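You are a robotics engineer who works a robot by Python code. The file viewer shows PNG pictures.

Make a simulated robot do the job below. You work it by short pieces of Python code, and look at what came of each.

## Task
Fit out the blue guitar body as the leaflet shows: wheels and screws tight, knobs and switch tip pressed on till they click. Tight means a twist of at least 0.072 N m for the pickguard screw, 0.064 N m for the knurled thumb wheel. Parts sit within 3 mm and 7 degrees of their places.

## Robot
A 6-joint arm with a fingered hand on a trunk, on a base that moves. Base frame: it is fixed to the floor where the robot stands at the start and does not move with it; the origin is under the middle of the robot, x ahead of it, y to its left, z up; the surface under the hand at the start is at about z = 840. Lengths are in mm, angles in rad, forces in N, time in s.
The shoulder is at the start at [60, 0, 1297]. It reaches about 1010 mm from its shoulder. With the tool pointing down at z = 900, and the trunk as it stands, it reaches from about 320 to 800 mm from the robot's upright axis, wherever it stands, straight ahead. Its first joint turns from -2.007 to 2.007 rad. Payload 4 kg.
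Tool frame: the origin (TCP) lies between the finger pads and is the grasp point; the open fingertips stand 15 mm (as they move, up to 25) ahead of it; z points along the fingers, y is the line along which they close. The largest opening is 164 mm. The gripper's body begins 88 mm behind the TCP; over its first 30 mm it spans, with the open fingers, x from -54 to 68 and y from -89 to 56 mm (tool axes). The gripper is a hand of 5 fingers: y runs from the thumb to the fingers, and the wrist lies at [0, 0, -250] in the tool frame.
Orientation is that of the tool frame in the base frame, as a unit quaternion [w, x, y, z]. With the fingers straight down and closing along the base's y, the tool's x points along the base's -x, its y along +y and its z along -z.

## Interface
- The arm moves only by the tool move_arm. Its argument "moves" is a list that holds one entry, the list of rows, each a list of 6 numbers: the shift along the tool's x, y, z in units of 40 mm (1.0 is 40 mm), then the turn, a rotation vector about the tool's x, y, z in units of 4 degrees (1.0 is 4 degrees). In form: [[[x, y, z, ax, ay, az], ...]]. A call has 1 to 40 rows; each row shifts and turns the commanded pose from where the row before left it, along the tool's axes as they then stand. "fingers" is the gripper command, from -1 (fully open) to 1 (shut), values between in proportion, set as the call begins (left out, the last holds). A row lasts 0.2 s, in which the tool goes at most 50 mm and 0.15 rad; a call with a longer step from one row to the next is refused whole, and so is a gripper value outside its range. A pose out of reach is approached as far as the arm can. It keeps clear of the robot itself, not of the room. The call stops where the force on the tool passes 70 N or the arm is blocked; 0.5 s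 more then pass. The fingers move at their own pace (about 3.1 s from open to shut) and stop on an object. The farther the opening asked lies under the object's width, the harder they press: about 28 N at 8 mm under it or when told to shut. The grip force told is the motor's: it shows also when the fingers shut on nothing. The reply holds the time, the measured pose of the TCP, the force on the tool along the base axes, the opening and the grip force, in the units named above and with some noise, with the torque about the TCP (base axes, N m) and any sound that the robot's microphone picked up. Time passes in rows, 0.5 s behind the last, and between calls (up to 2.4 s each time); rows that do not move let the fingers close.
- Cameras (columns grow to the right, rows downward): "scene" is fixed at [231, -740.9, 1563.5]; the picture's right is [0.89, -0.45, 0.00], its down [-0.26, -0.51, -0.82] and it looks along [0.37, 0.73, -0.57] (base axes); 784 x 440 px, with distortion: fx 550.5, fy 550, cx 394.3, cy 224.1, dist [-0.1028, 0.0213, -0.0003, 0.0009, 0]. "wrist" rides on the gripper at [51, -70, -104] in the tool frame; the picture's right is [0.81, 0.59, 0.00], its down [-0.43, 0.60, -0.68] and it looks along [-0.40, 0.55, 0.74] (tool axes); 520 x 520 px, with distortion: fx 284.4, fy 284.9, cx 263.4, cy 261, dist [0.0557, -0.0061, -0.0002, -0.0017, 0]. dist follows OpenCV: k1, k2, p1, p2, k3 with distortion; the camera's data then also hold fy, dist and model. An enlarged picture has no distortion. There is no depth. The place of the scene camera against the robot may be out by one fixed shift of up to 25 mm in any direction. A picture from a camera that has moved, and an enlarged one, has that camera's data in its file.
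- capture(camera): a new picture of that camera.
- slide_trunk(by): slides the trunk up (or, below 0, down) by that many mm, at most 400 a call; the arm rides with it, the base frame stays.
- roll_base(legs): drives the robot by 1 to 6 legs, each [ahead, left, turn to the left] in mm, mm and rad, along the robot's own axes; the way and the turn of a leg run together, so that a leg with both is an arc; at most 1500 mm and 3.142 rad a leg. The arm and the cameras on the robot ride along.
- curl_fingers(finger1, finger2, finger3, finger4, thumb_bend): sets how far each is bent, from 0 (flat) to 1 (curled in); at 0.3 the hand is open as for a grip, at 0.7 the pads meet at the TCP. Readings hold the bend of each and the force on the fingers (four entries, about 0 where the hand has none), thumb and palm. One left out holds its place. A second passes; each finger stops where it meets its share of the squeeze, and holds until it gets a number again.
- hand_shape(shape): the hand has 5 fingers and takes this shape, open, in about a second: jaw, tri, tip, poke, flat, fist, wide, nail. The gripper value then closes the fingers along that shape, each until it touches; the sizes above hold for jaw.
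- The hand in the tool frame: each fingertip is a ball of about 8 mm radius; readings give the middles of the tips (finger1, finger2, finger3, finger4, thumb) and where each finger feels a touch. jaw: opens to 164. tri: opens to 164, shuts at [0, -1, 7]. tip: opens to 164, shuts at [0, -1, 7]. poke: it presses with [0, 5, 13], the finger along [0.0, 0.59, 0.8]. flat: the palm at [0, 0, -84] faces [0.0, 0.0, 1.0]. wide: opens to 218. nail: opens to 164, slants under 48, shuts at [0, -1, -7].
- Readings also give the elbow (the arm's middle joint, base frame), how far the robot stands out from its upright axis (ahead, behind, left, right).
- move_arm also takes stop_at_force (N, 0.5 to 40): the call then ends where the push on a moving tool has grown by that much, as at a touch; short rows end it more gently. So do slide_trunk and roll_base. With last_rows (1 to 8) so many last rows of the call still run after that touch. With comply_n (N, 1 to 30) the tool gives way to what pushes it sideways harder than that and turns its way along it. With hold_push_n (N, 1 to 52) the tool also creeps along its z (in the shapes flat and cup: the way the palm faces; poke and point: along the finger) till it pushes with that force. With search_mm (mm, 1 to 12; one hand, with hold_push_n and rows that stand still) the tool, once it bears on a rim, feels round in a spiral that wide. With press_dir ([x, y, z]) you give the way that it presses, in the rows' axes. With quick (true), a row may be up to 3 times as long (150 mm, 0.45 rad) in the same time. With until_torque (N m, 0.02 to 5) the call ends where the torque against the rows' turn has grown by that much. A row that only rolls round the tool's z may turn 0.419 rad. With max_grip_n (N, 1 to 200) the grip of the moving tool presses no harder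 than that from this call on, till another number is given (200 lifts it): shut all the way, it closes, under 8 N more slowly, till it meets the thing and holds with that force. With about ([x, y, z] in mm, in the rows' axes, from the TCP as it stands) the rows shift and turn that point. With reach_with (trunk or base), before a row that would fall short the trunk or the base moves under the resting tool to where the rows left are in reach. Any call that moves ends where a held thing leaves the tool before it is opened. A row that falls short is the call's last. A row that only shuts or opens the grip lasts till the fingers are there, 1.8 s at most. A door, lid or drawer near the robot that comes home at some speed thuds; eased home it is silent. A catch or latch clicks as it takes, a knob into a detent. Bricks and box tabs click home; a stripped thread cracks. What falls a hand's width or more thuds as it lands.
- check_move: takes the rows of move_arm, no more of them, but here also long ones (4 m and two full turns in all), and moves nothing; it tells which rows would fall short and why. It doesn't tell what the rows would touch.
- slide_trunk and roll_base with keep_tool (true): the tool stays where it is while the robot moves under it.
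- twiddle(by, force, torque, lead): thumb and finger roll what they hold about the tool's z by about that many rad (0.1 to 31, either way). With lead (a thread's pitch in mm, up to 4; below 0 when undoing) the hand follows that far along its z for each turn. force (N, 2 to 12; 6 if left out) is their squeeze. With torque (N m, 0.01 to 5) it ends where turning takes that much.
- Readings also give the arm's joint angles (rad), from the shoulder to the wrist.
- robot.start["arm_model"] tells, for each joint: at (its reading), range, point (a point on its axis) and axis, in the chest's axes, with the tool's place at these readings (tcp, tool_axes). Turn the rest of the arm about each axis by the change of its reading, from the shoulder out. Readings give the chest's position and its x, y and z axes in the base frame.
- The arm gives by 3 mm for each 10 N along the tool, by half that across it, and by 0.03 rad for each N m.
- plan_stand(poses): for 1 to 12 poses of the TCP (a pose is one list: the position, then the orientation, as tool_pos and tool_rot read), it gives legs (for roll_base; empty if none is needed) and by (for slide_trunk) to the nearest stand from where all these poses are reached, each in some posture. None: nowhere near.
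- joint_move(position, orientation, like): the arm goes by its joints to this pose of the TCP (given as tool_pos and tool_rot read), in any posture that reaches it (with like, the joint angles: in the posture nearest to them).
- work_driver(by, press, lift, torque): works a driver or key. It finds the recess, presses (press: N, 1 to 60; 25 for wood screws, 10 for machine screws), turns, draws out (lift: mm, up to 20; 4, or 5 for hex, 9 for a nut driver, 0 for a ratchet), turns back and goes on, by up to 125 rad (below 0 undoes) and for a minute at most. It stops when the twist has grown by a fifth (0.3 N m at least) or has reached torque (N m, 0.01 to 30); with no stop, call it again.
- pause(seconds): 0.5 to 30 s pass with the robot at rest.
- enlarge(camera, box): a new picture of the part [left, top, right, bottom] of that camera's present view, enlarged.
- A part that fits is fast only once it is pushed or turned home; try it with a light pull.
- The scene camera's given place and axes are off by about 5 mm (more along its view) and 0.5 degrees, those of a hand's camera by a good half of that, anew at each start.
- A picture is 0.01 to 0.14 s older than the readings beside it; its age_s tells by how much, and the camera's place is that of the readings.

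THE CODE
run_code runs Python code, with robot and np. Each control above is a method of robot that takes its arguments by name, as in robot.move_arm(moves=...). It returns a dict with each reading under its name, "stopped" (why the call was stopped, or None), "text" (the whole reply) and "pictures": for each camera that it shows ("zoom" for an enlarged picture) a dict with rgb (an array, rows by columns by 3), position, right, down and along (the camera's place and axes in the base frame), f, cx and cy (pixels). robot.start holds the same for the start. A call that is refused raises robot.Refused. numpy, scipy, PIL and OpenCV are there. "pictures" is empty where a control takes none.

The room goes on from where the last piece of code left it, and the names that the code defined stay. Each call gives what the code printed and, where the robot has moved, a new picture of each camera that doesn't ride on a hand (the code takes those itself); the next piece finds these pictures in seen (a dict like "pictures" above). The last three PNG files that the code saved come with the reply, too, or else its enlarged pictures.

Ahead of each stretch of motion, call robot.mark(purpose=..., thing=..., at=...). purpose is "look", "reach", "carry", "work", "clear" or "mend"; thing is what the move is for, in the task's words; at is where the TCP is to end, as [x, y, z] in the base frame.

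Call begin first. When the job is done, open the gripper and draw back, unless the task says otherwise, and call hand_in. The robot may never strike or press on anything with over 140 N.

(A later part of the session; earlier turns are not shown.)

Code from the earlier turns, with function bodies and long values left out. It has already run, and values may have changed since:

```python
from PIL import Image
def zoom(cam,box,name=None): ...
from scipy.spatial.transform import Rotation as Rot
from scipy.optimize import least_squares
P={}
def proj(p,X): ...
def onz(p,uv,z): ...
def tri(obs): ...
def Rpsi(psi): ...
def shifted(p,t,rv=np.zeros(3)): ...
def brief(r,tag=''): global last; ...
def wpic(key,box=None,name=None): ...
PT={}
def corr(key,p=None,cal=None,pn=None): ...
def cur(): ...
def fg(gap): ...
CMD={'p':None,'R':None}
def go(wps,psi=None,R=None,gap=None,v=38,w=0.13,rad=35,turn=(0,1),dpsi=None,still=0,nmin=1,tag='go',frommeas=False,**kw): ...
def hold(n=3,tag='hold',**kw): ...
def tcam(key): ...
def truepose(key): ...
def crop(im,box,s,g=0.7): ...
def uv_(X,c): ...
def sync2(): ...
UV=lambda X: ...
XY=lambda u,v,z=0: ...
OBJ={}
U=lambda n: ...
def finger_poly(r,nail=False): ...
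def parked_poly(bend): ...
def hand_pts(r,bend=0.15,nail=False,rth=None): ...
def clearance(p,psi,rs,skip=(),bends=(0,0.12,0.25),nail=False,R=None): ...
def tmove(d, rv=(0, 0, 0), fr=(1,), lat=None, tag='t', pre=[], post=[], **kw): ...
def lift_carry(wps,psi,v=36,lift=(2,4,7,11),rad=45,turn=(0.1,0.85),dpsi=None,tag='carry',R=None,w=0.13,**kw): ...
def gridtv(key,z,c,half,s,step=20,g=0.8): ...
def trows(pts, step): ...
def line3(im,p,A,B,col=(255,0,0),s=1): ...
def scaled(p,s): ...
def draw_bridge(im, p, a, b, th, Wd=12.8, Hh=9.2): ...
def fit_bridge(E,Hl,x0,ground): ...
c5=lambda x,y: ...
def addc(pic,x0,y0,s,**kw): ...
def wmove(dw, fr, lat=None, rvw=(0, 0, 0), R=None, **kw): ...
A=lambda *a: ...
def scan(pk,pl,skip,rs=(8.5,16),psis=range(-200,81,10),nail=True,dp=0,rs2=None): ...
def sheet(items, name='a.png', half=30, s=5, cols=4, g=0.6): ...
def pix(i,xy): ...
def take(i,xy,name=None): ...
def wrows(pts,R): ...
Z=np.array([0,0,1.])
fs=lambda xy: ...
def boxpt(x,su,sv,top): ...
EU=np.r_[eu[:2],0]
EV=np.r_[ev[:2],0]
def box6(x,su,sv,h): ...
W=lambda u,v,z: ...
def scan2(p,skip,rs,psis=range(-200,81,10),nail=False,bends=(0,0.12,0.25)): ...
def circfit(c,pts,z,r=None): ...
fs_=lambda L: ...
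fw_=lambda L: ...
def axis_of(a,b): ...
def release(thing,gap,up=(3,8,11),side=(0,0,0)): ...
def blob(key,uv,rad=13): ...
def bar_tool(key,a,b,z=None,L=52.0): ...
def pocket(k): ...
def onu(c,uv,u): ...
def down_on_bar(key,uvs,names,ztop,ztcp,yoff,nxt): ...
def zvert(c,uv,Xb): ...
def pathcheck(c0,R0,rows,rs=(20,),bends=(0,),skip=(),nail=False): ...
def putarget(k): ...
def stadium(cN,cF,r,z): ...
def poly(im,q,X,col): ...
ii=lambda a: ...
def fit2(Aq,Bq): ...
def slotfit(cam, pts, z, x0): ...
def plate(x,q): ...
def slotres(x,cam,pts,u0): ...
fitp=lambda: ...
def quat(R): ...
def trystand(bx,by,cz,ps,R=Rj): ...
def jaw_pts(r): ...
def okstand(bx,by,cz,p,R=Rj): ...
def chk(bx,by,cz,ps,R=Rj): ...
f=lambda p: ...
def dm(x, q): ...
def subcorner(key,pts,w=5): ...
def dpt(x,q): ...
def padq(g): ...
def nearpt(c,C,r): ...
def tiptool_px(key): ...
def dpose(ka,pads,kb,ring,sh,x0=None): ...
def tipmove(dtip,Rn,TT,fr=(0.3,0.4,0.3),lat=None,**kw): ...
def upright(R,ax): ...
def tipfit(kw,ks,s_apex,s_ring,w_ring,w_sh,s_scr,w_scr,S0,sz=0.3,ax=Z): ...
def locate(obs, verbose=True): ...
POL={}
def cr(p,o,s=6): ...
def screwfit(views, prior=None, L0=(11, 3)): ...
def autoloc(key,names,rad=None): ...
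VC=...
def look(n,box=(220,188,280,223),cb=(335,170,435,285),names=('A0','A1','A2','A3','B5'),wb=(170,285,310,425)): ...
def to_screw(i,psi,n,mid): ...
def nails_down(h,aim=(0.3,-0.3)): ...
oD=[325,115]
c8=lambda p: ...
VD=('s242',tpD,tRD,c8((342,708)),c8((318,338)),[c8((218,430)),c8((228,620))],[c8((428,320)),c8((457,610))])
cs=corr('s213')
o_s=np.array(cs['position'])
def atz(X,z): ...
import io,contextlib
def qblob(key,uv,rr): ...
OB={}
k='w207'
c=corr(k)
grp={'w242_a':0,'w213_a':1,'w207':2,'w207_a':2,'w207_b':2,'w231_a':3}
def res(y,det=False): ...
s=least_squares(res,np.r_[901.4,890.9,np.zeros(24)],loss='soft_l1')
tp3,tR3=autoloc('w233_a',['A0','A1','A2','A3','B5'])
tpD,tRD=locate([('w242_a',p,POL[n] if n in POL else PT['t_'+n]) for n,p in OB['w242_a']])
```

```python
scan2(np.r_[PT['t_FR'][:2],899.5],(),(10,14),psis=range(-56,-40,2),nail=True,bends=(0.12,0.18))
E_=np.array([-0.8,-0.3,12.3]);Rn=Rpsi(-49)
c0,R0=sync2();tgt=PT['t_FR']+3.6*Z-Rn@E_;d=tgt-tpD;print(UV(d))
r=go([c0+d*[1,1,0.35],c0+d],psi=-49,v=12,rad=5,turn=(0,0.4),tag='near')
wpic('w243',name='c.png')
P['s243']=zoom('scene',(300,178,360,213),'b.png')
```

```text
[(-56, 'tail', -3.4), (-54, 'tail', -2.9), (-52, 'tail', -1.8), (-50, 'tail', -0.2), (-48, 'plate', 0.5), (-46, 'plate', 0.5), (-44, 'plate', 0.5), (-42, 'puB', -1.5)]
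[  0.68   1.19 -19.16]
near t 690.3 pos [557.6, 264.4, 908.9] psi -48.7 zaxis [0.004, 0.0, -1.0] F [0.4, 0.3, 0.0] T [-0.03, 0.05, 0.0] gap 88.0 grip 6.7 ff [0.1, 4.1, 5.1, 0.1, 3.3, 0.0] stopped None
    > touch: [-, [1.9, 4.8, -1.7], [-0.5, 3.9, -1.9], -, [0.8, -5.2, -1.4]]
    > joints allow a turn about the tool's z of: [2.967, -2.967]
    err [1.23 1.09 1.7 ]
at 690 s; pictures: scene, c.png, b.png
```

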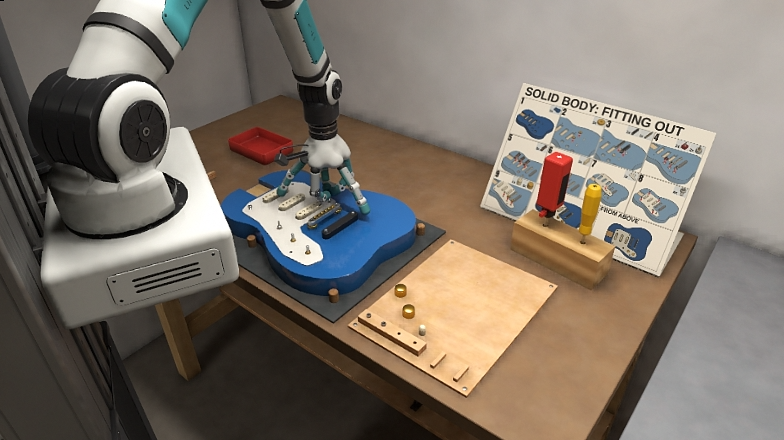

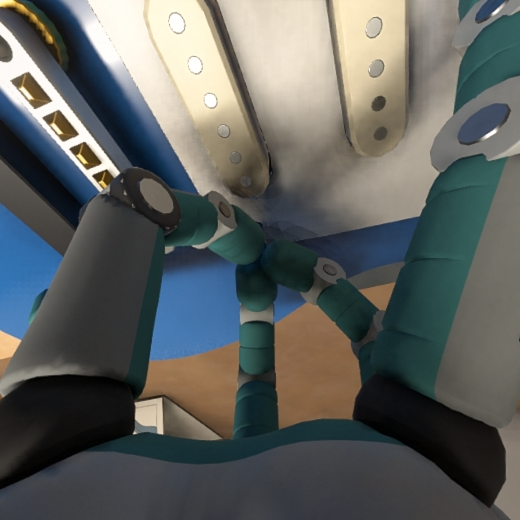

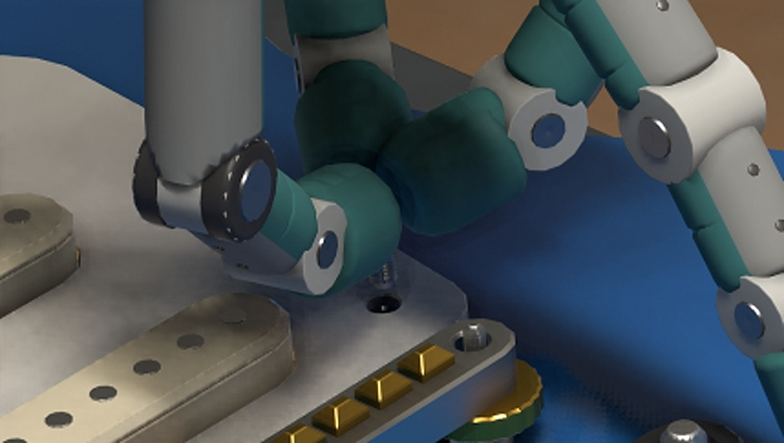

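```python
oE=[345,235]
im=crop(P['s243']['rgb'],(345,235,420,325),9,0.45).astype(float);im=np.clip((im-60)*1.8,0,255).astype(np.uint8);Image.fromarray(im).save('a.png')
wpic('w243_a',(165,5,405,245),'b.png')
tpE,tRE=autoloc('w243_a',['A0','A1','A2','A3','B2','B4','B5'])
```

```text
true TCP [  3.64 615.33 907.71] shift [-0.72  0.49  0.33] res 2.02
at 690 s; pictures: a.png, b.png
```

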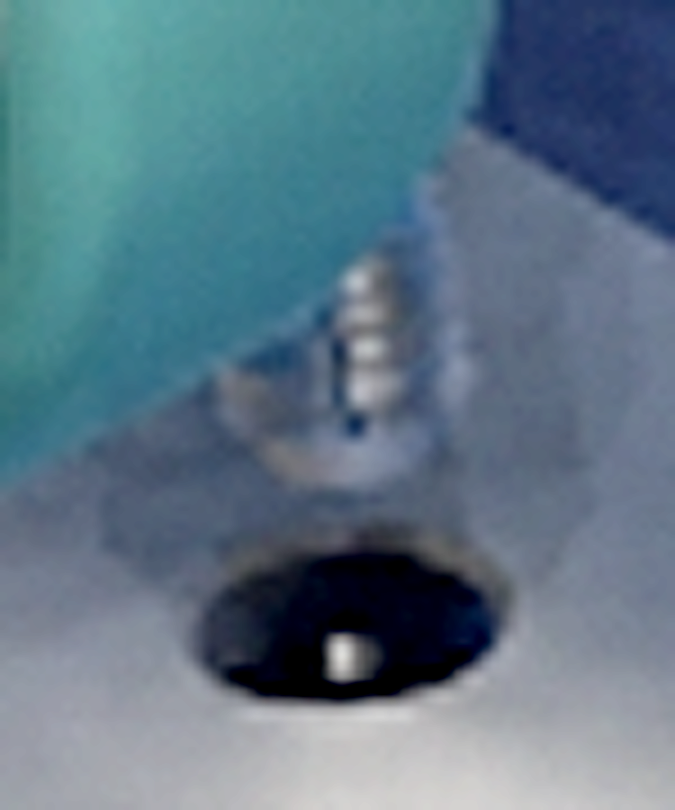

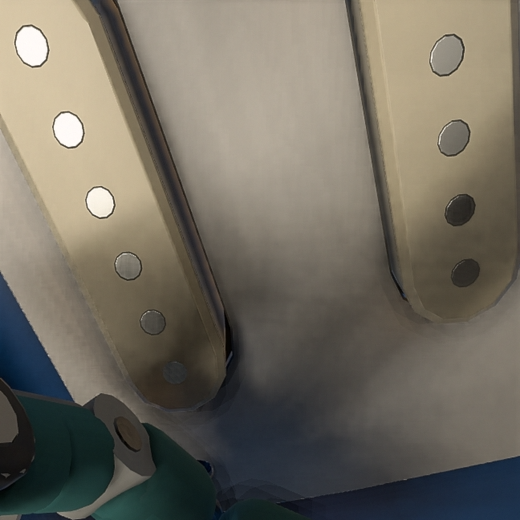

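```python
def locate6(obs):
    k0=obs[0][0];tp,tR=truepose(k0);o=np.array(corr(k0)['position'])
    def res(x): return np.r_[np.concatenate([(proj(shifted(corr(k),x[:3],x[3:]/1000),X)-np.array(uv,float))*284.4/P[k]['f']/0.3 for k,uv,X in obs]),x[:3]/1.0,x[3:]/2.0]
    s=least_squares(res,np.zeros(6),loss='soft_l1');Rr=Rot.from_rotvec(s.x[3:]/1000).as_matrix();t=o+s.x[:3]+Rr@(tp-o)
    print('true TCP',UV(t),'shift',s.x,'res',np.round(np.abs(s.fun[:-6]).max()*0.3,2));return t,Rr@tR
k='w243_a'
tpE,tRE=locate6([(k,p,POL[n]) for n,p in(('A0',(31.5,46)),('A1',(68,129.5)),('A2',(100,202)),('A3',(128,266)),('A4',(152.5,322)),('A5',(174.5,372)),('B2',(447,55)),('B3',(453.5,137.5)),('B4',(459.5,209)),('B5',(465,272)))])
tpD,tRD=locate6([('w242_a',p,POL[n] if n in POL else PT['t_'+n]) for n,p in OB['w242_a']])
c9=lambda p:cr(p,oE,9)
VE=('s243',tpE,tRE,c9((350,488)),None,[c9((216,395))],[c9((470,385)),c9((445,210))])
for L in((10,0.05),(11,0.05),(10.5,1)):
    H_,a_,E_=screwfit([('s242',tpD,tRD)+VD[3:],VE],L0=L);print('   end',UV(tpE+tRE@E_),'head',UV(tpE+tRE@H_))
print(U('t_FR'),UV(onz(corr('s243'),c9((350,625)),890.9)))
```

```text
true TCP [  3.59 615.22 907.6 ] shift [-0.75  0.39  0.26  0.71  0.5  -0.75] res 0.81
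true TCP [  3.54 613.44 925.95] shift [-0.89  1.43  0.76  0.57  0.03 -1.65] res 0.63
head [0.53 0.68 2.92] lean deg [-4.76 -3.84] L 10.0 r 2.42 end [-0.3   0.02 12.87] sd [0.24 0.19 0.19 0.03 0.02 0.05 0.04] res 1.4
   end [  3.29 615.36 894.73] head [  4.28 615.74 904.69]
head [-0.01  0.24  1.9 ] lean deg [-0.58 -0.21] L 11.0 r 2.41 end [-0.12  0.2  12.9 ] sd [0.24 0.2  0.17 0.02 0.02 0.05 0.04] res 1.1
   end [  3.51 615.49 894.7 ] head [  3.64 615.45 905.7 ]
head [0.11 0.33 2.1 ] lean deg [-1.38 -0.91] L 10.8 r 2.41 end [-0.16  0.16 12.89] sd [0.35 0.29 0.49 0.04 0.03 0.46 0.04] res 1.0
   end [  3.47 615.46 894.71] head [  3.78 615.51 905.5 ]
[  3.45 614.61 890.9 ] [  2.97 614.66 890.9 ]
at 690 s; pictures: none, as the robot has not moved
```

```python
r=wmove(W(-0.3,-0.8,-8.6),fr=np.array([1.5,1.5,1.4,1.4,1.4,1.4])/8.6,lat=(0.8,0.2),stop_at_force=2.0,tag='in');print(r['fingertips'])
P['s244']=zoom('scene',(300,178,360,213),'b.png')
wpic('w244_a',(165,5,405,245),'c.png')
tpE,tRE=autoloc('w244_a',['A1','A2','B4','B5'])
```

```text
in t 692.2 pos [555.6, 263.8, 900.9] psi -48.8 zaxis [0.003, 0.003, -1.0] F [3.4, -0.6, 0.8] T [-0.01, -0.01, 0.01] gap 92.6 grip 6.2 ff [0.1, 0.0, 8.8, 0.1, 3.1, 0.0] stopped stopped in row 6: the force on the tool changed by as much as was asked; the commanded pose now lies on the row's line, as far along as the tool got
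    > touch: [-, -, [-1.5, 3.5, 0.0], -, [0.0, -5.6, -1.4]]
    > joints allow a turn about the tool's z of: [2.967, -2.967]
    > stopped in row 6: the force on the tool changed by as much as was asked; the commanded pose now lies on the row's line, as far along as the tool got
[[105.1, -34.4, -6.1], [6.3, 8.3, -7.0], [-5.8, 7.1, -7.1], [-106.9, -35.1, -6.9], [0.4, -10.0, -8.0]]
true TCP [  3.23 614.86 898.9 ] shift [-0.84 -0.73 -0.01] res 0.68
at 692 s; pictures: scene, b.png, c.png
```

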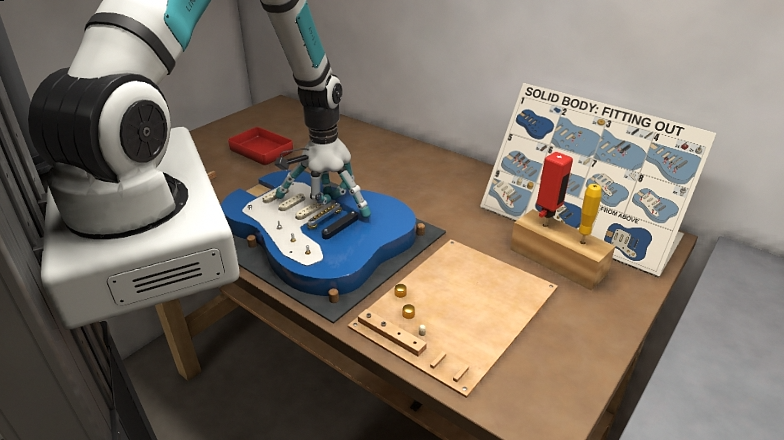

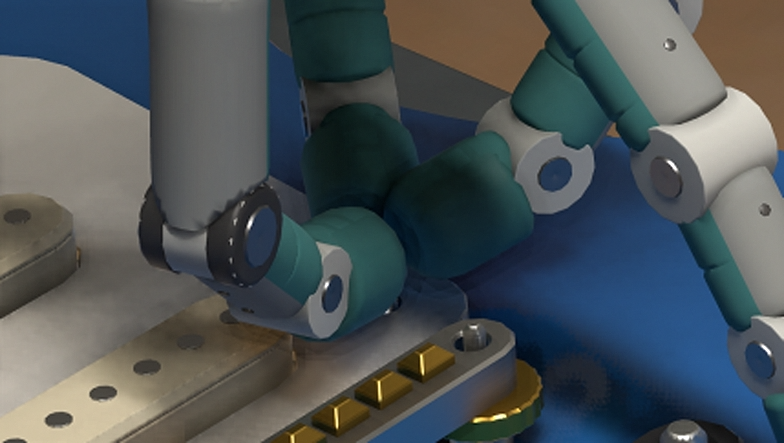

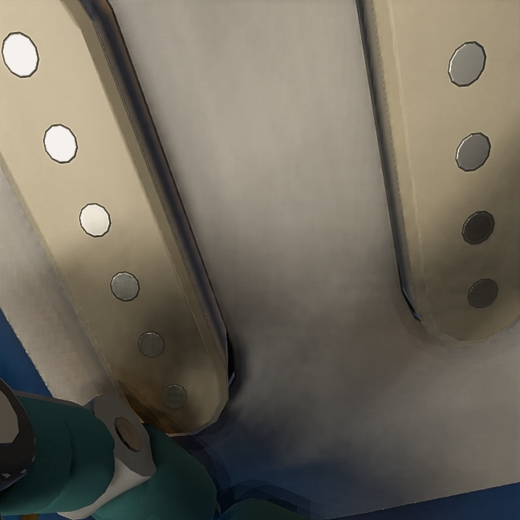

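```python
c0,R0=cur()
robot.mark(purpose='clear',thing='pickguard screw',at=[float(a) for a in c0+[0,0,24]])
r=brief(robot.move_arm(moves=[[[0.]*6]*2+[[0,0,-a/40,0,0,0] for a in(3,9,12)]],fingers=fg(12),max_grip_n=200),'open');CMD['p']=None
wpic('w245_b',(225,190,305,270),'c.png')
P['s245']=zoom('scene',(300,178,360,213),'b.png')
```

```text
open t 694.4 pos [555.1, 263.1, 923.6] psi -48.8 zaxis [0.003, 0.003, -1.0] F [-0.3, 0.6, -0.3] T [0.04, 0.02, -0.01] gap 12.2 grip 0.0 ff [0.0, 0.0, 0.1, 0.0, 0.0, 0.0] stopped None
    > joints allow a turn about the tool's z of: [2.967, -2.967]
at 694 s; pictures: scene, c.png, b.png
```

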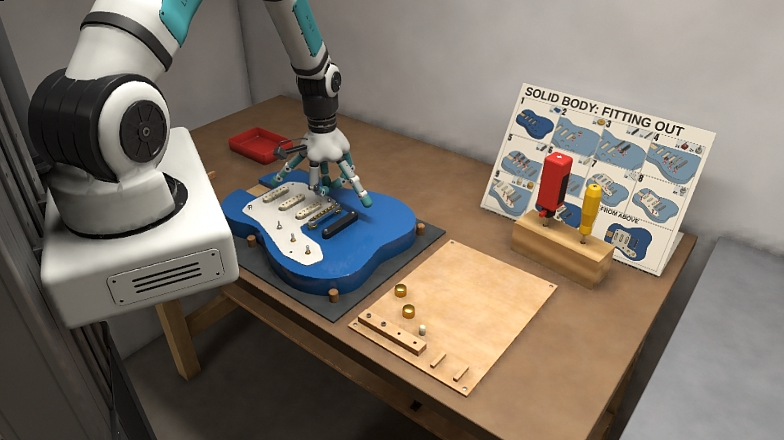

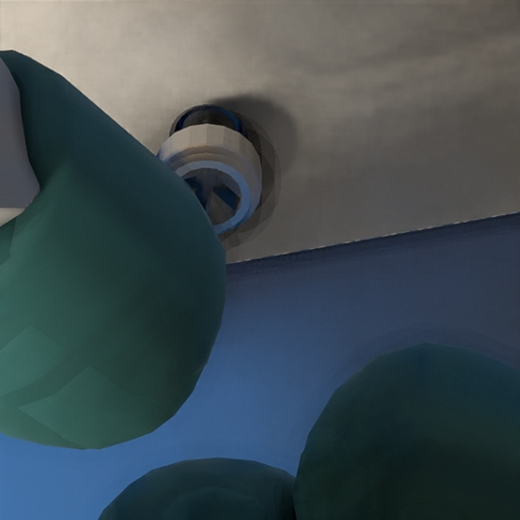

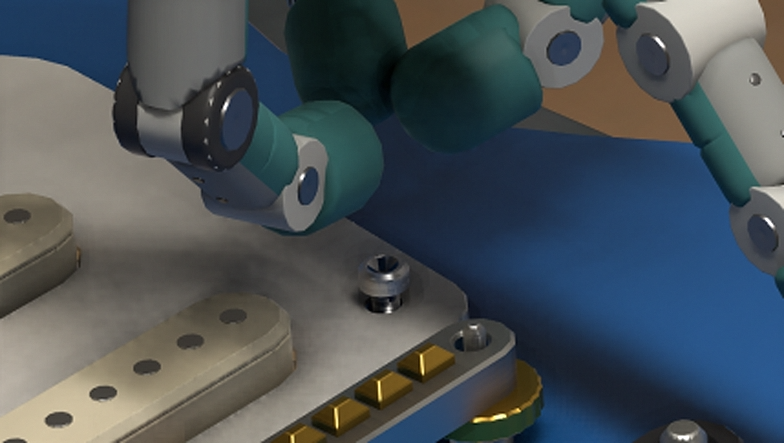

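```python
OBJ.pop('sc3');OBJ['scFR']=[(U('t_FR')[:2],U('t_FR')[:2],4.7,900.5)]
to_screw(2,-75,246,(535,70))
```

```text
over screw t 697.7 pos [514.0, -105.6, 878.1] psi -75.2 zaxis [-0.002, 0.001, -1.0] F [0.1, 0.2, 1.0] T [0.0, -0.04, 0.01] gap 19.1 grip 0.1 ff [0.1, 0.0, 0.1, 0.2, 0.0, 0.0] stopped None
    > joints allow a turn about the tool's z of: [3.491, -2.967]
    err [0.9  0.23 3.1 ]
[211.62 251.59] [array([386.97, 354.66])]
at 698 s; pictures: scene, a.png, b.png
```

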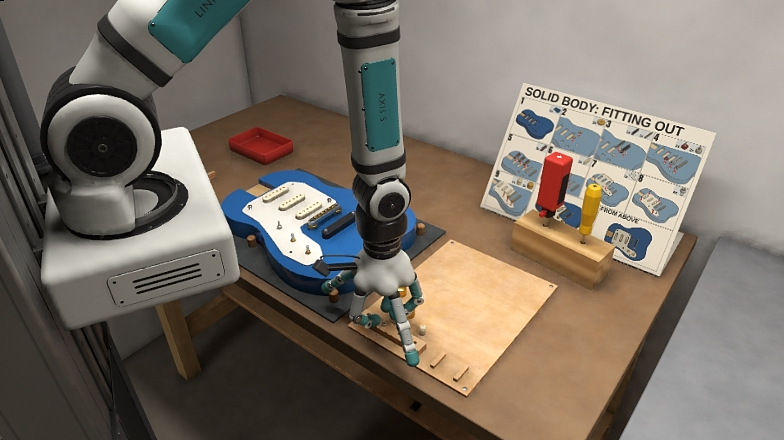

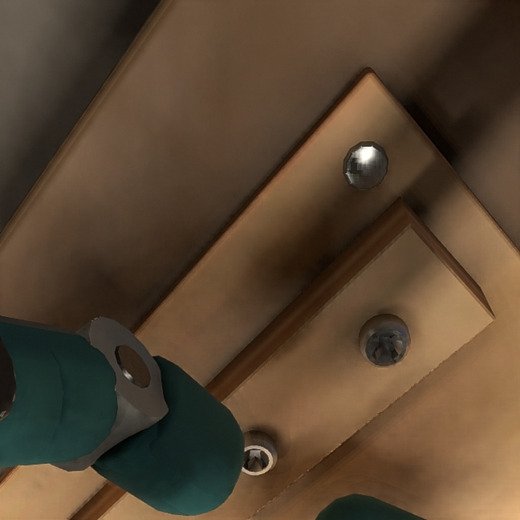

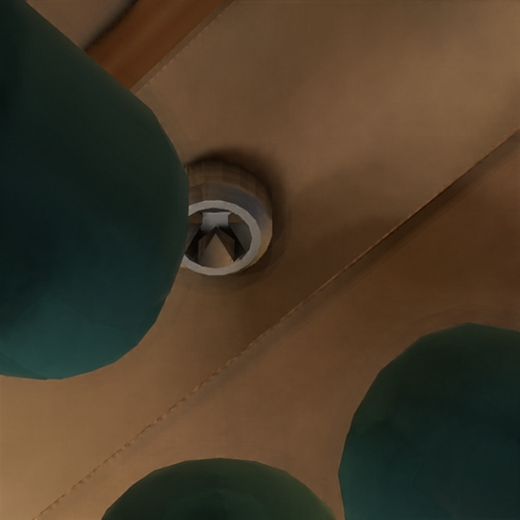

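```python
tp,tR=locate([('w246_b',(386,347),PT['sc1']),('w246_a',(217,238),PT['sc2'])])
h=onz(tcam('w246_a'),np.array((217,238.)),tp[2]-863.2);print('head in tool',h,UV(cur()[0]))
r=nails_down(h,aim=(0,-0.3))
wpic('w247_b',(190,45,330,255),'a.png');wpic('w247_a',(215,205,305,295),'b.png')
```

```text
true TCP [-313.58  419.3   876.34] shift [ 0.56 -0.34  1.22] res 0.56
head in tool [ 0.26  0.84 13.14] [-313.67  420.67  878.1 ]
nails down t 699.9 pos [513.7, -106.1, 860.4] psi -75.2 zaxis [-0.002, 0.001, -1.0] F [0.7, -0.4, 0.8] T [0.02, 0.01, -0.01] gap 19.8 grip 0.1 ff [0.0, 0.0, 0.1, 0.0, 0.0, 0.1] stopped stopped in row 8: the force on the tool changed by as much as was asked; the commanded pose now lies on the row's line, as far along as the tool got
    > joints allow a turn about the tool's z of: [4.014, -3.665]
    > stopped in row 8: the force on the tool changed by as much as was asked; the commanded pose now lies on the row's line, as far along as the tool got
at 700 s; pictures: scene, a.png, b.png
```

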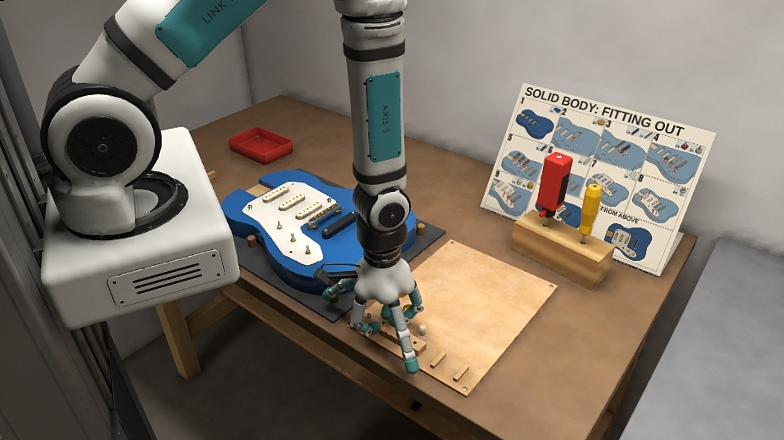

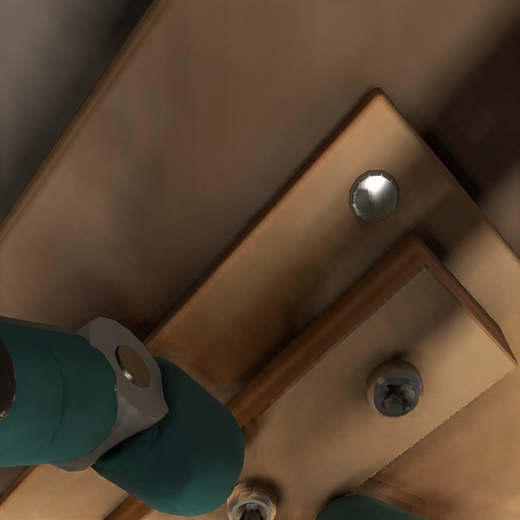

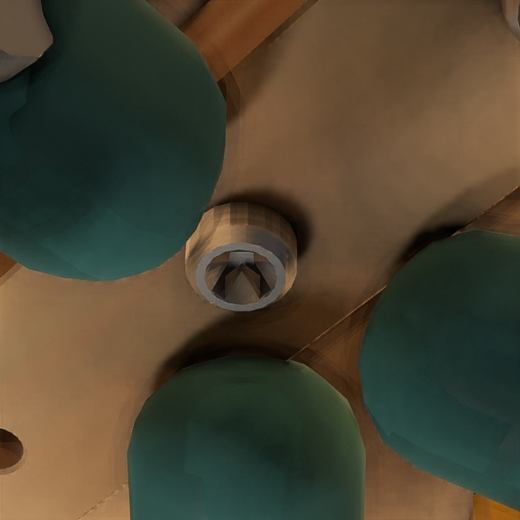

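```python
print('head in tool',onz(tcam('w247_a'),np.array((241,277.)),-3.6))
r=hold(3,gap=0,max_grip_n=7,tag='pinch');print(r['fingertips'],r['bend'])
wpic('w248_a',(215,205,305,295),'b.png')
```

```text
head in tool [-0.01  0.43 -3.6 ]
pinch t 701.6 pos [514.4, -105.7, 861.9] psi -75.2 zaxis [-0.002, 0.001, -1.0] F [-0.1, 0.2, 3.6] T [0.02, 0.02, -0.01] gap 3.4 grip 4.9 ff [0.0, 3.7, 7.7, 0.0, 6.0, 0.1] stopped None
    > mean force: [0.11, -0.22, 2.28]
    > touch: [-, [0.7, 4.3, -3.3], [-1.5, 3.9, -2.4], -, [0.2, -4.6, -1.4]]
    > joints allow a turn about the tool's z of: [4.014, -3.665]
[[104.0, -34.2, -3.8], [6.6, 7.4, -6.8], [-6.2, 7.4, -7.8], [-103.2, -33.7, -2.6], [0.0, -10.7, -8.0]] [0.14, 0.74, 0.74, 0.15, 0.63]
at 702 s; pictures: scene, b.png
```

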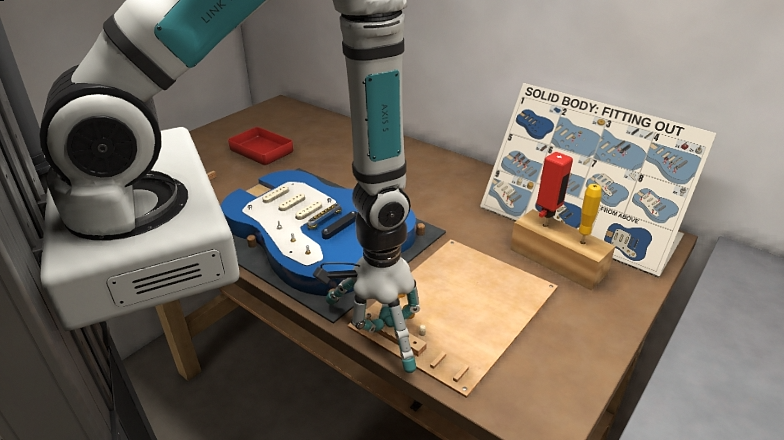

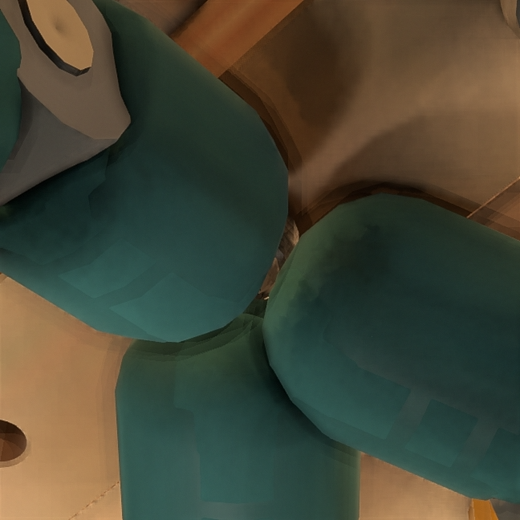

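```python
robot.mark(purpose='carry',thing='pickguard screw',at=[float(a) for a in np.r_[PT['t_FL'][:2],899]])
r=brief(robot.curl_fingers(finger1=0,finger4=0),'flat');print(r['fingertips'],r['bend'])
tg=np.r_[PT['t_FL'][:2],926.]
r=lift_carry([950,np.r_[tg[:2]+np.array([5,-25]),950],tg],-73,v=34,lift=(1.5,3,6,9),rad=40)
wpic('w249',name='c.png')
print(proj(corr('s201'),PT['t_FL']))
P['s249']=zoom('scene',(263,162,323,197),'b.png')
```

```text
flat t 702.5 pos [514.2, -105.6, 861.8] psi -75.2 zaxis [-0.002, 0.001, -1.0] F [-0.2, 0.3, 3.7] T [0.02, 0.0, -0.03] gap 92.1 grip 7.2 ff [0.1, 4.0, 3.7, 0.0, 5.3, 0.1] stopped None
    > mean force: [-0.34, -0.46, 3.63]
    > touch: [-, [2.2, 4.3, -3.3], [-2.2, 5.8, -3.0], -, [0.0, -5.2, -2.2]]
[[104.0, -34.2, -3.8], [6.6, 7.4, -6.8], [-7.4, 8.2, -7.5], [-106.2, -34.2, -4.5], [0.0, -10.7, -8.0]] [0.13, 0.74, 0.74, 0.12, 0.63]
carry t 705.1 pos [513.2, 12.5, 950.5] psi -74.6 zaxis [0.002, -0.007, -1.0] F [-0.2, 0.0, -0.4] T [0.03, 0.02, -0.02] gap 91.8 grip 0.0 ff [0.0, 0.1, 0.0, 0.1, 0.1, 0.0] stopped stopped in row 11: the held thing left the tool; the commanded pose is now the measured one
    > joints allow a turn about the tool's z of: [2.967, -3.142]
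    > heard: thud
    > stopped in row 11: the held thing left the tool; the commanded pose is now the measured one
[292.41 184.28]
at 705 s; pictures: scene, c.png, b.png
```

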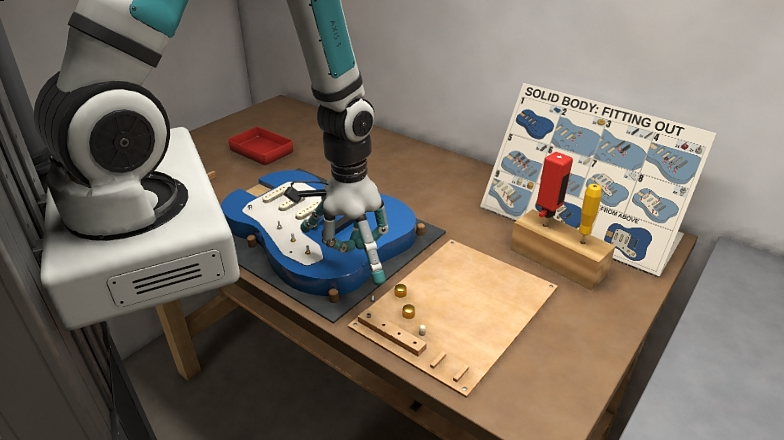

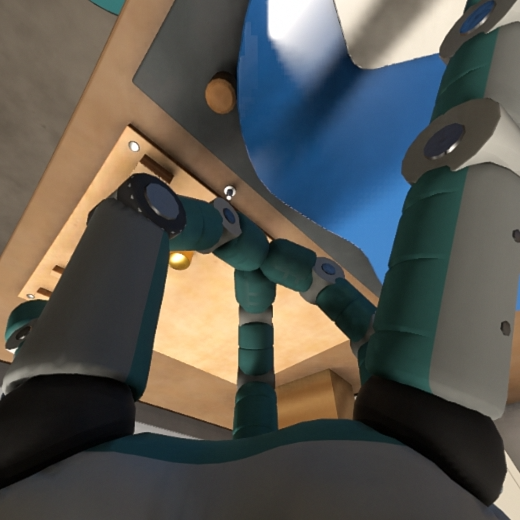

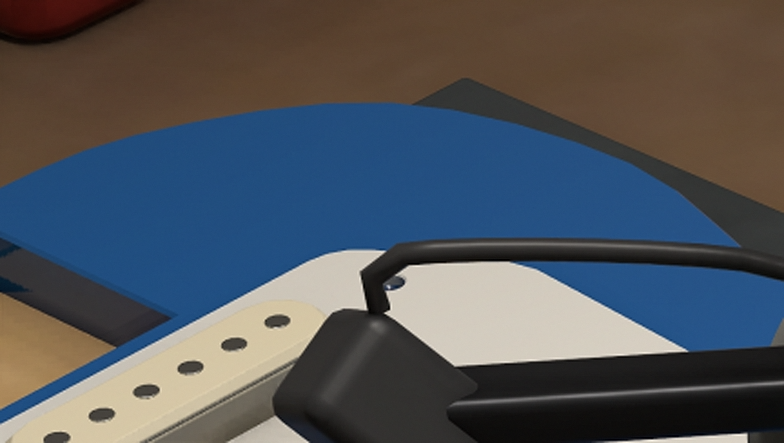

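```python
P['s250']=zoom('scene',(343,281,403,316),'a.png')
wpic('w250_a',(200,160,260,220),'b.png')
wpic('w250_b',(130,70,330,270),'c.png')
```

```text
at 705 s; pictures: a.png, b.png, c.png
```

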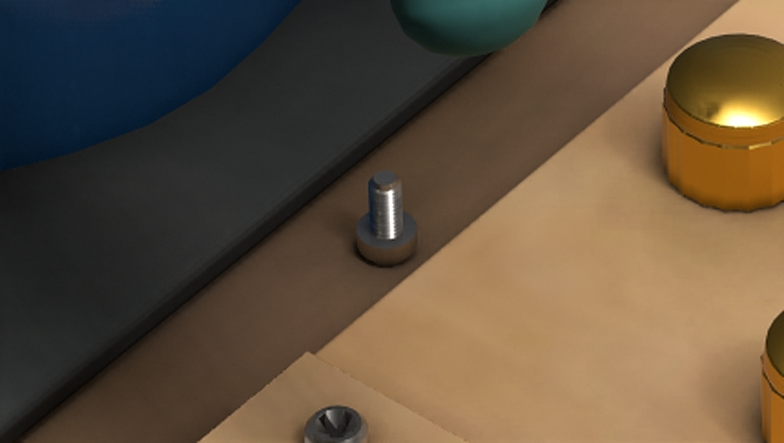

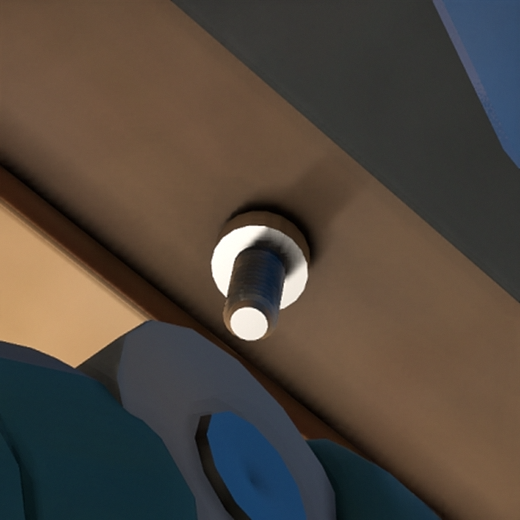

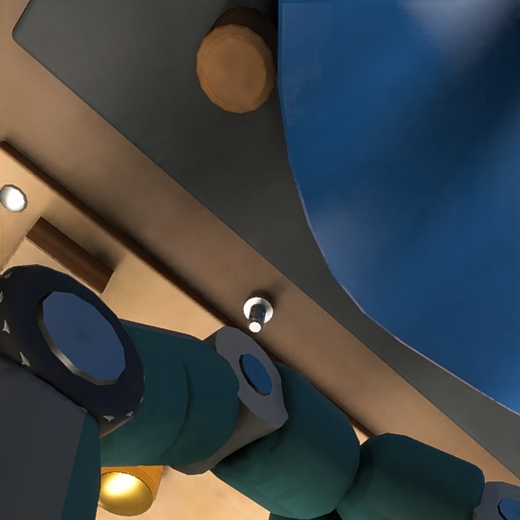

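```python
cs=corr('s250');tpw,tRw=truepose('w250_a');cw=corr('w250_a')
Xt,e=tri([(cs,np.array((385.5,180.))),(cw,np.array((249.,323)))])[:2];print('top of shank',UV(Xt),e)
Xh,e=tri([(cs,np.array((386.5,233.))),(cw,np.array((259.5,269)))])[:2];print('underside',UV(Xh),e)
print('tray edge',[np.round(UV(onz(cs,np.array(p,float),844.6)),1).tolist() for p in((320,348),(420,262),(600,112),(730,5))])
print('mat foot',[np.round(UV(onz(cs,np.array(p,float),840)),1).tolist() for p in((20,440),(250,250),(480,68))])
print('mat top',[np.round(UV(onz(cs,np.array(p,float),843)),1).tolist() for p in((5,432),(240,240),(465,60))])
cb=corr('w250_b')
print('body top edge',[np.round(UV(onz(cb,np.array(p,float),888.8)),1).tolist() for p in((279,10),(281,100),(288,170),(310,240),(335,283),(362,312),(440,362),(515,410))])
print('peg',UV(onz(cb,np.array((234.,70)),865)),'tray edge w',[np.round(UV(onz(cb,np.array(p,float),844.6)),1).tolist() for p in((5,150),(215,325),(365,448))],'mat w',[np.round(UV(onz(cb,np.array(p,float),843)),1).tolist() for p in((14,36),(280,272),(480,440))])
P['s251']=zoom('scene',(430,350,590,440),'a.png')
P['s252']=zoom('scene',(320,290,480,380),'b.png')
```

```text
top of shank [-244.37  471.46  852.39] [0.27 0.27]
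underside [-244.46  471.39  842.11] [0.47 0.47]
tray edge [[-254.6, 444.1, 844.6], [-254.2, 467.1, 844.6], [-254.2, 509.4, 844.6], [-254.3, 541.1, 844.6]]
mat foot [[-229.8, 406.4, 840.0], [-229.3, 457.1, 840.0], [-230.0, 509.9, 840.0]]
mat top [[-229.3, 404.1, 843.0], [-229.0, 455.5, 843.0], [-229.2, 507.3, 843.0]]
body top edge [[-171.0, 421.3, 888.8], [-182.4, 431.7, 888.8], [-191.6, 441.7, 888.8], [-199.7, 455.5, 888.8], [-203.3, 466.8, 888.8], [-204.2, 476.7, 888.8], [-200.2, 501.0, 888.8], [-195.9, 526.7, 888.8]]
peg [-191.12  423.04  865.  ] tray edge w [[-254.4, 392.6, 844.6], [-256.9, 464.8, 844.6], [-258.6, 533.5, 844.6]] mat w [[-228.9, 381.3, 843.0], [-229.8, 468.1, 843.0], [-228.1, 560.8, 843.0]]
at 705 s; pictures: a.png, b.png
```

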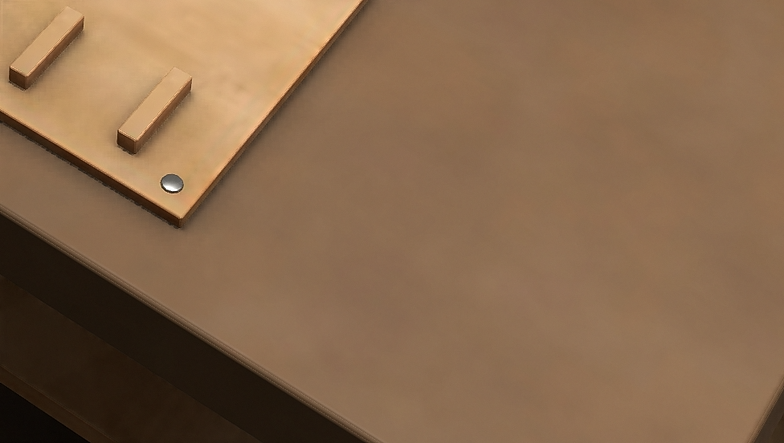

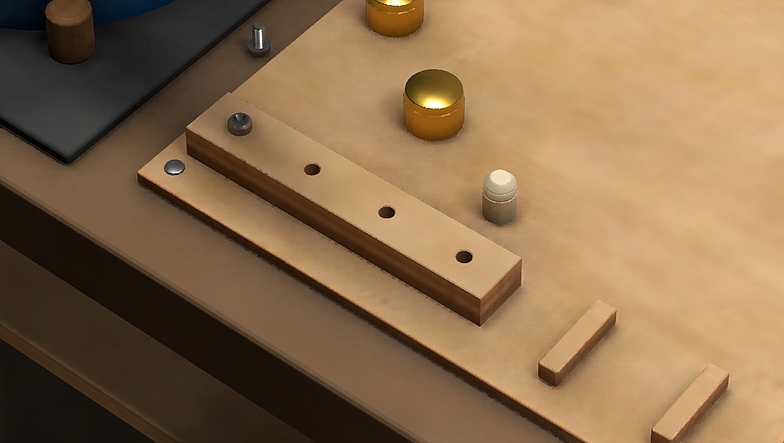

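```python
c1,c2=corr('s251'),corr('s252')
print('table edge',[np.round(UV(onz(c1,np.array(p,float),837.7)),1).tolist() for p in((0,207),(200,330),(375,440))],[np.round(UV(onz(c2,np.array(p,float),837.7)),1).tolist() for p in((0,183),(250,318),(470,438))])
print('right edge',UV(onz(c1,np.array((783,378.)),837.7)),'tray corner',UV(onz(c1,np.array((184,226.)),837.7)),UV(onz(c1,np.array((182,218.)),844.6)))
SCR=XY(-244.4,471.4,852.4)
robot.mark(purpose='mend',thing='pickguard screw',at=[float(a) for a in SCR+[0,0,2.8]])
r=brief(robot.curl_fingers(finger1=1,finger4=1,finger2=0.62,finger3=0.62,thumb_bend=0.62),'curl');print(r['fingertips'],r['bend'])
wpic('w253',name='a.png')
P['s253']=zoom('scene',(295,180,415,290),'b.png')
```

```text
table edge [[-451.7, 361.3, 837.7], [-529.8, 362.1, 837.7], [-592.8, 362.1, 837.7]] [[-214.5, 359.3, 837.7], [-328.8, 366.9, 837.7], [-419.8, 372.6, 837.7]]
right edge [-682.42  460.68  837.7 ] tray corner [-504.21  393.06  837.7 ] [-504.47  390.51  844.6 ]
curl t 706.4 pos [511.9, 13.7, 949.7] psi -74.5 zaxis [0.001, -0.008, -1.0] F [-0.8, 0.8, 0.9] T [-0.02, -0.04, -0.03] gap 70.8 grip 0.1 ff [0.0, 0.0, 0.0, 0.0, 0.1, 0.0] stopped None
    > mean force: [0.17, 0.02, -0.13]
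[[83.9, -26.9, 8.2], [9.7, 13.4, -0.6], [-8.4, 13.3, -1.3], [-99.0, -32.0, -0.4], [0.6, -15.1, -2.0]] [0.3, 0.7, 0.7, 0.19, 0.63]
at 706 s; pictures: scene, a.png, b.png
```

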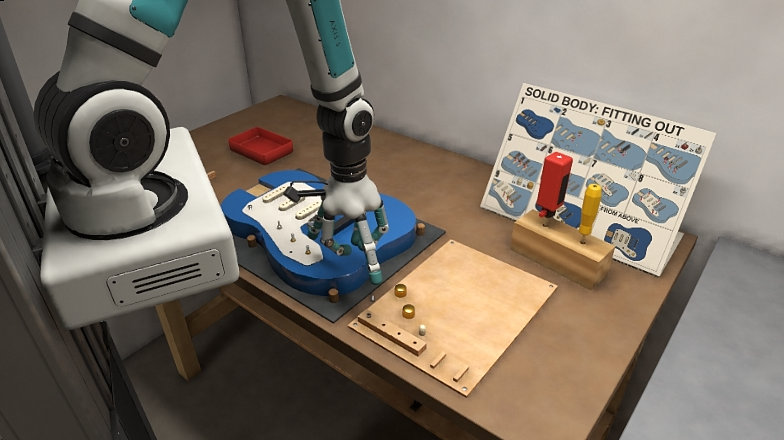

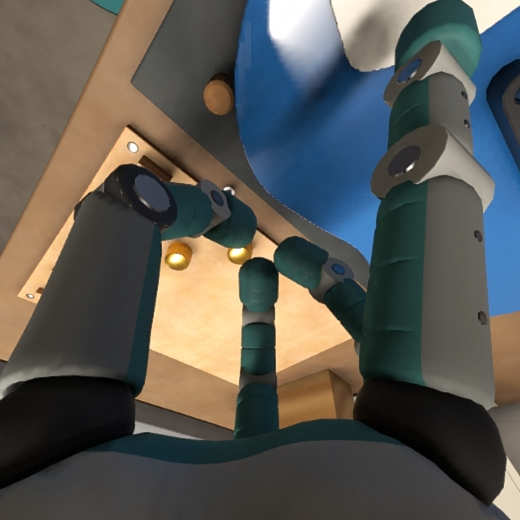

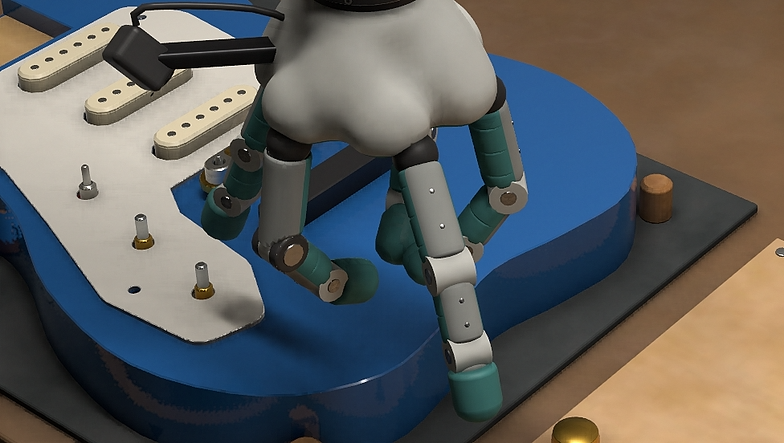

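```python
def tilt(R,az,deg):
    # lean the hand so that the wrist goes toward azimuth az (table frame)
    d=W(np.cos(np.radians(az)),np.sin(np.radians(az)),0);return Rot.from_rotvec(np.cross(Z,d)*np.radians(deg)).as_matrix()@R
Rk=tilt(Rpsi(-55),190,6)
CMD['p']=None
r=go([SCR+W(-4,0,78)],R=Rk,v=10,tag='over',max_grip_n=200);print(r['fingertips'],r['bend'])
wpic('w254',name='a.png')
P['s254']=zoom('scene',(315,200,435,310),'b.png')
```

```text
over t 708.3 pos [531.2, -25.3, 931.3] psi -55.5 zaxis [-0.024, 0.105, -0.994] F [0.7, 0.0, 0.7] T [0.03, -0.01, -0.01] gap 13.4 grip 0.0 ff [0.1, 0.0, 0.0, 0.0, 0.1, 0.0] stopped None
    > joints allow a turn about the tool's z of: [3.84, -2.094]
    err [-1.06 -0.32  0.9 ]
[[-3.0, 2.7, -2.0], [13.8, 20.0, 6.2], [-14.8, 20.3, 7.3], [-12.5, -4.6, 0.9], [-0.6, -23.6, 6.5]] [0.77, 0.62, 0.62, 0.7, 0.62]
at 708 s; pictures: scene, a.png, b.png
```

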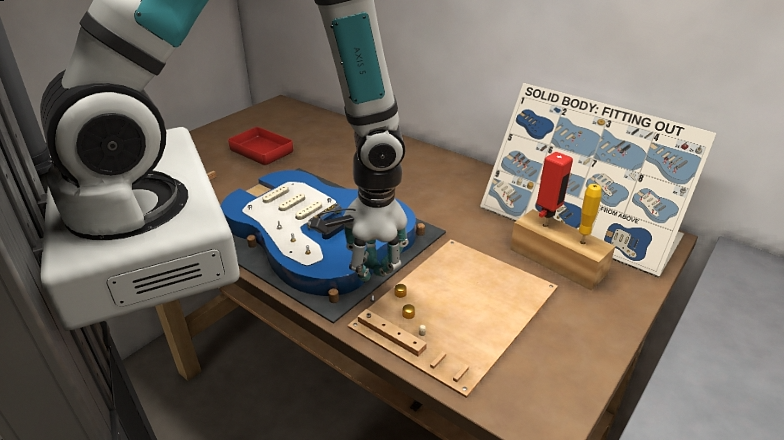

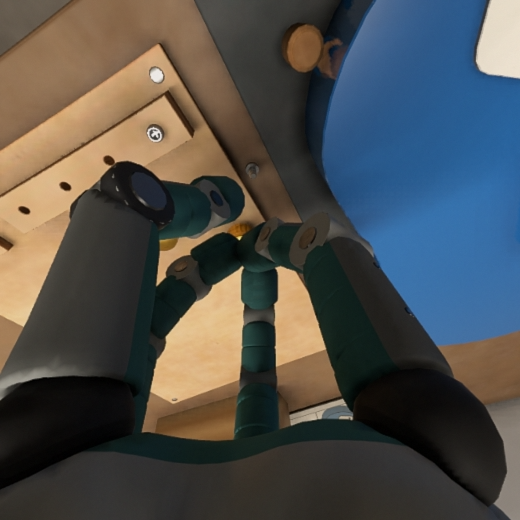

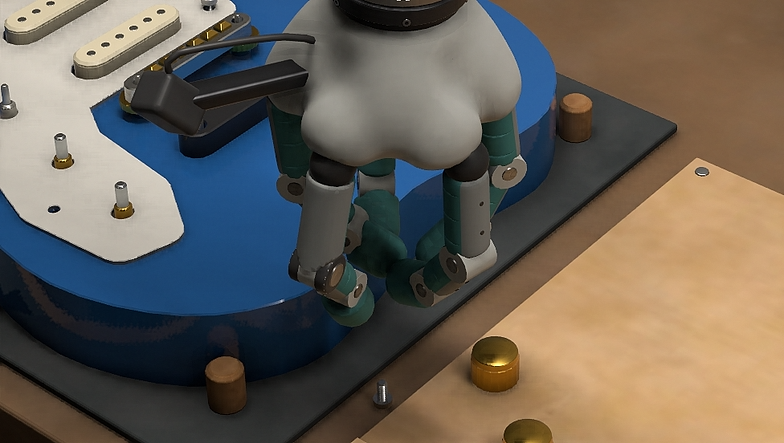

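```python
r=brief(robot.pause(seconds=1.5),'wait');print(r['fingertips'],r['bend'])
wpic('w255',name='a.png')
P['s255']=zoom('scene',(335,230,415,290),'b.png')
```

```text
wait t 709.8 pos [531.2, -25.1, 931.4] psi -55.6 zaxis [-0.023, 0.102, -0.994] F [-0.3, 0.0, -0.3] T [0.02, -0.01, -0.04] gap 50.3 grip 0.0 ff [0.1, 0.0, 0.0, 0.1, 0.1, 0.0] stopped None
    > mean force: [0.23, 0.06, 0.2]
[[-21.8, 8.6, -46.1], [13.8, 20.0, 6.2], [-14.8, 20.3, 7.3], [13.3, 3.2, -21.5], [-0.6, -23.6, 6.5]] [1.0, 0.62, 0.62, 0.87, 0.62]
at 710 s; pictures: scene, a.png, b.png
```

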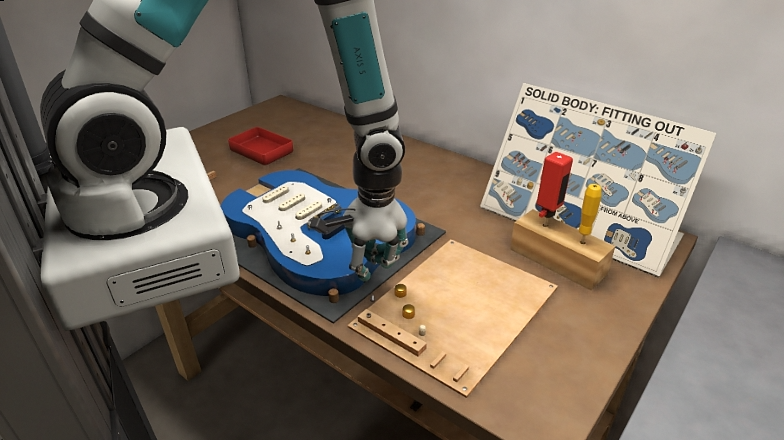

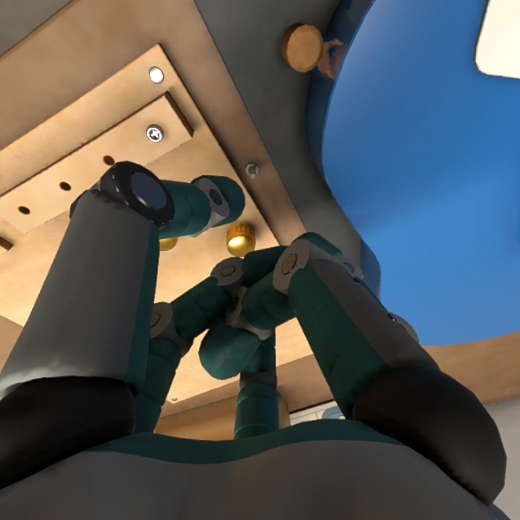

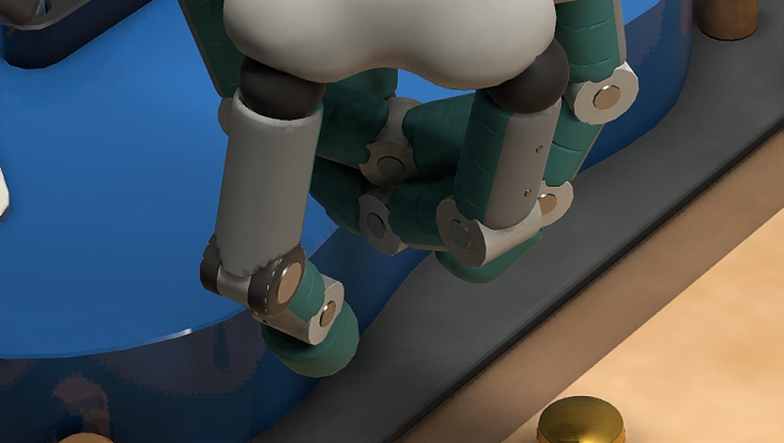

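```python
from matplotlib.path import Path
bodyedge=np.array([(-140,404),(-171,421.3),(-182.4,431.7),(-191.6,441.7),(-199.7,455.5),(-203.3,466.8),(-204.2,476.7),(-200.2,501),(-195.9,526.7),(-190,560),(-100,560),(-100,404)])
def sdpoly(Q,poly):
    d=np.full(len(Q),1e9)
    for a,b in zip(poly,np.roll(poly,-1,0)):
        ab=b-a;t=np.clip((Q-a)@ab/(ab@ab),0,1);d=np.minimum(d,np.linalg.norm(Q-a-np.outer(t,ab),axis=1))
    return np.where(Path(poly).contains_points(Q),0,d)
rect=lambda u0,u1,v0,v1:np.array([(u0,v0),(u1,v0),(u1,v1),(u0,v1)],float)
SOL={'body':(bodyedge,888.8),'tray':(rect(-504.4,-254.3,391,725),844.6),'mat':(rect(-229.3,260,381,760),841.7),'table':(rect(-682,600,362,1100),837.7),'block':(rect(-394,-257,407,433),858.6)}
def fpts(r,ang):
    pl=finger_poly(r,False);q=np.vstack([np.linspace(pl[i],pl[i+1],9) for i in range(3)]);a=np.radians(ang);er=np.array([np.sin(a),np.cos(a),0]);et=np.array([np.cos(a),-np.sin(a),0])
    X=np.outer(q[:,0],er)+np.outer(q[:,1],[0,0,1.]);rad=np.r_[np.full(18,10.5),np.linspace(9.5,7.8,9)]
    nl=[er*(r-0.5)+et*w+np.array([0,0,15.3]) for w in(-3.5,0,3.5)]
    return np.vstack([X,nl]),np.r_[rad,[0.6]*3]
def clr(p,R,fingers,rs,n=4):
    res={}
    for r in rs:
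        for nm,ang in fingers.items():
            X,rad=fpts(r,ang);Wp=X@R.T+p;Q=np.c_[Wp@EU,Wp@EV]
            for on,(poly,zt) in SOL.items():
                d=np.hypot(sdpoly(Q,poly),np.maximum(0,Wp[:,2]-zt))-rad;i=d.argmin()
                if d[i]<res.get((nm,on),(99,))[0]: res[(nm,on)]=(round(float(d[i]),1),int(i),r)
    return sorted([k+v for k,v in res.items()],key=lambda x:x[2])[:n]
F3={'f2':36,'f3':-36,'th':180}
for psi in(-40,-47,-55,-62):
    for tl in(0,4,8):
        R_=tilt(Rpsi(psi),190,tl);p_=XY(-244.0,471.4,849.0)-R_@np.array([0,0,6.3])
        print(psi,tl,clr(p_,R_,F3,(9.3,12.5),3))
```

```text
Traceback (most recent call last):
  File "code336", line 1, in <module>
    from matplotlib.path import Path
ModuleNotFoundError: No module named 'matplotlib'
at 710 s; pictures: none, as the robot has not moved
```

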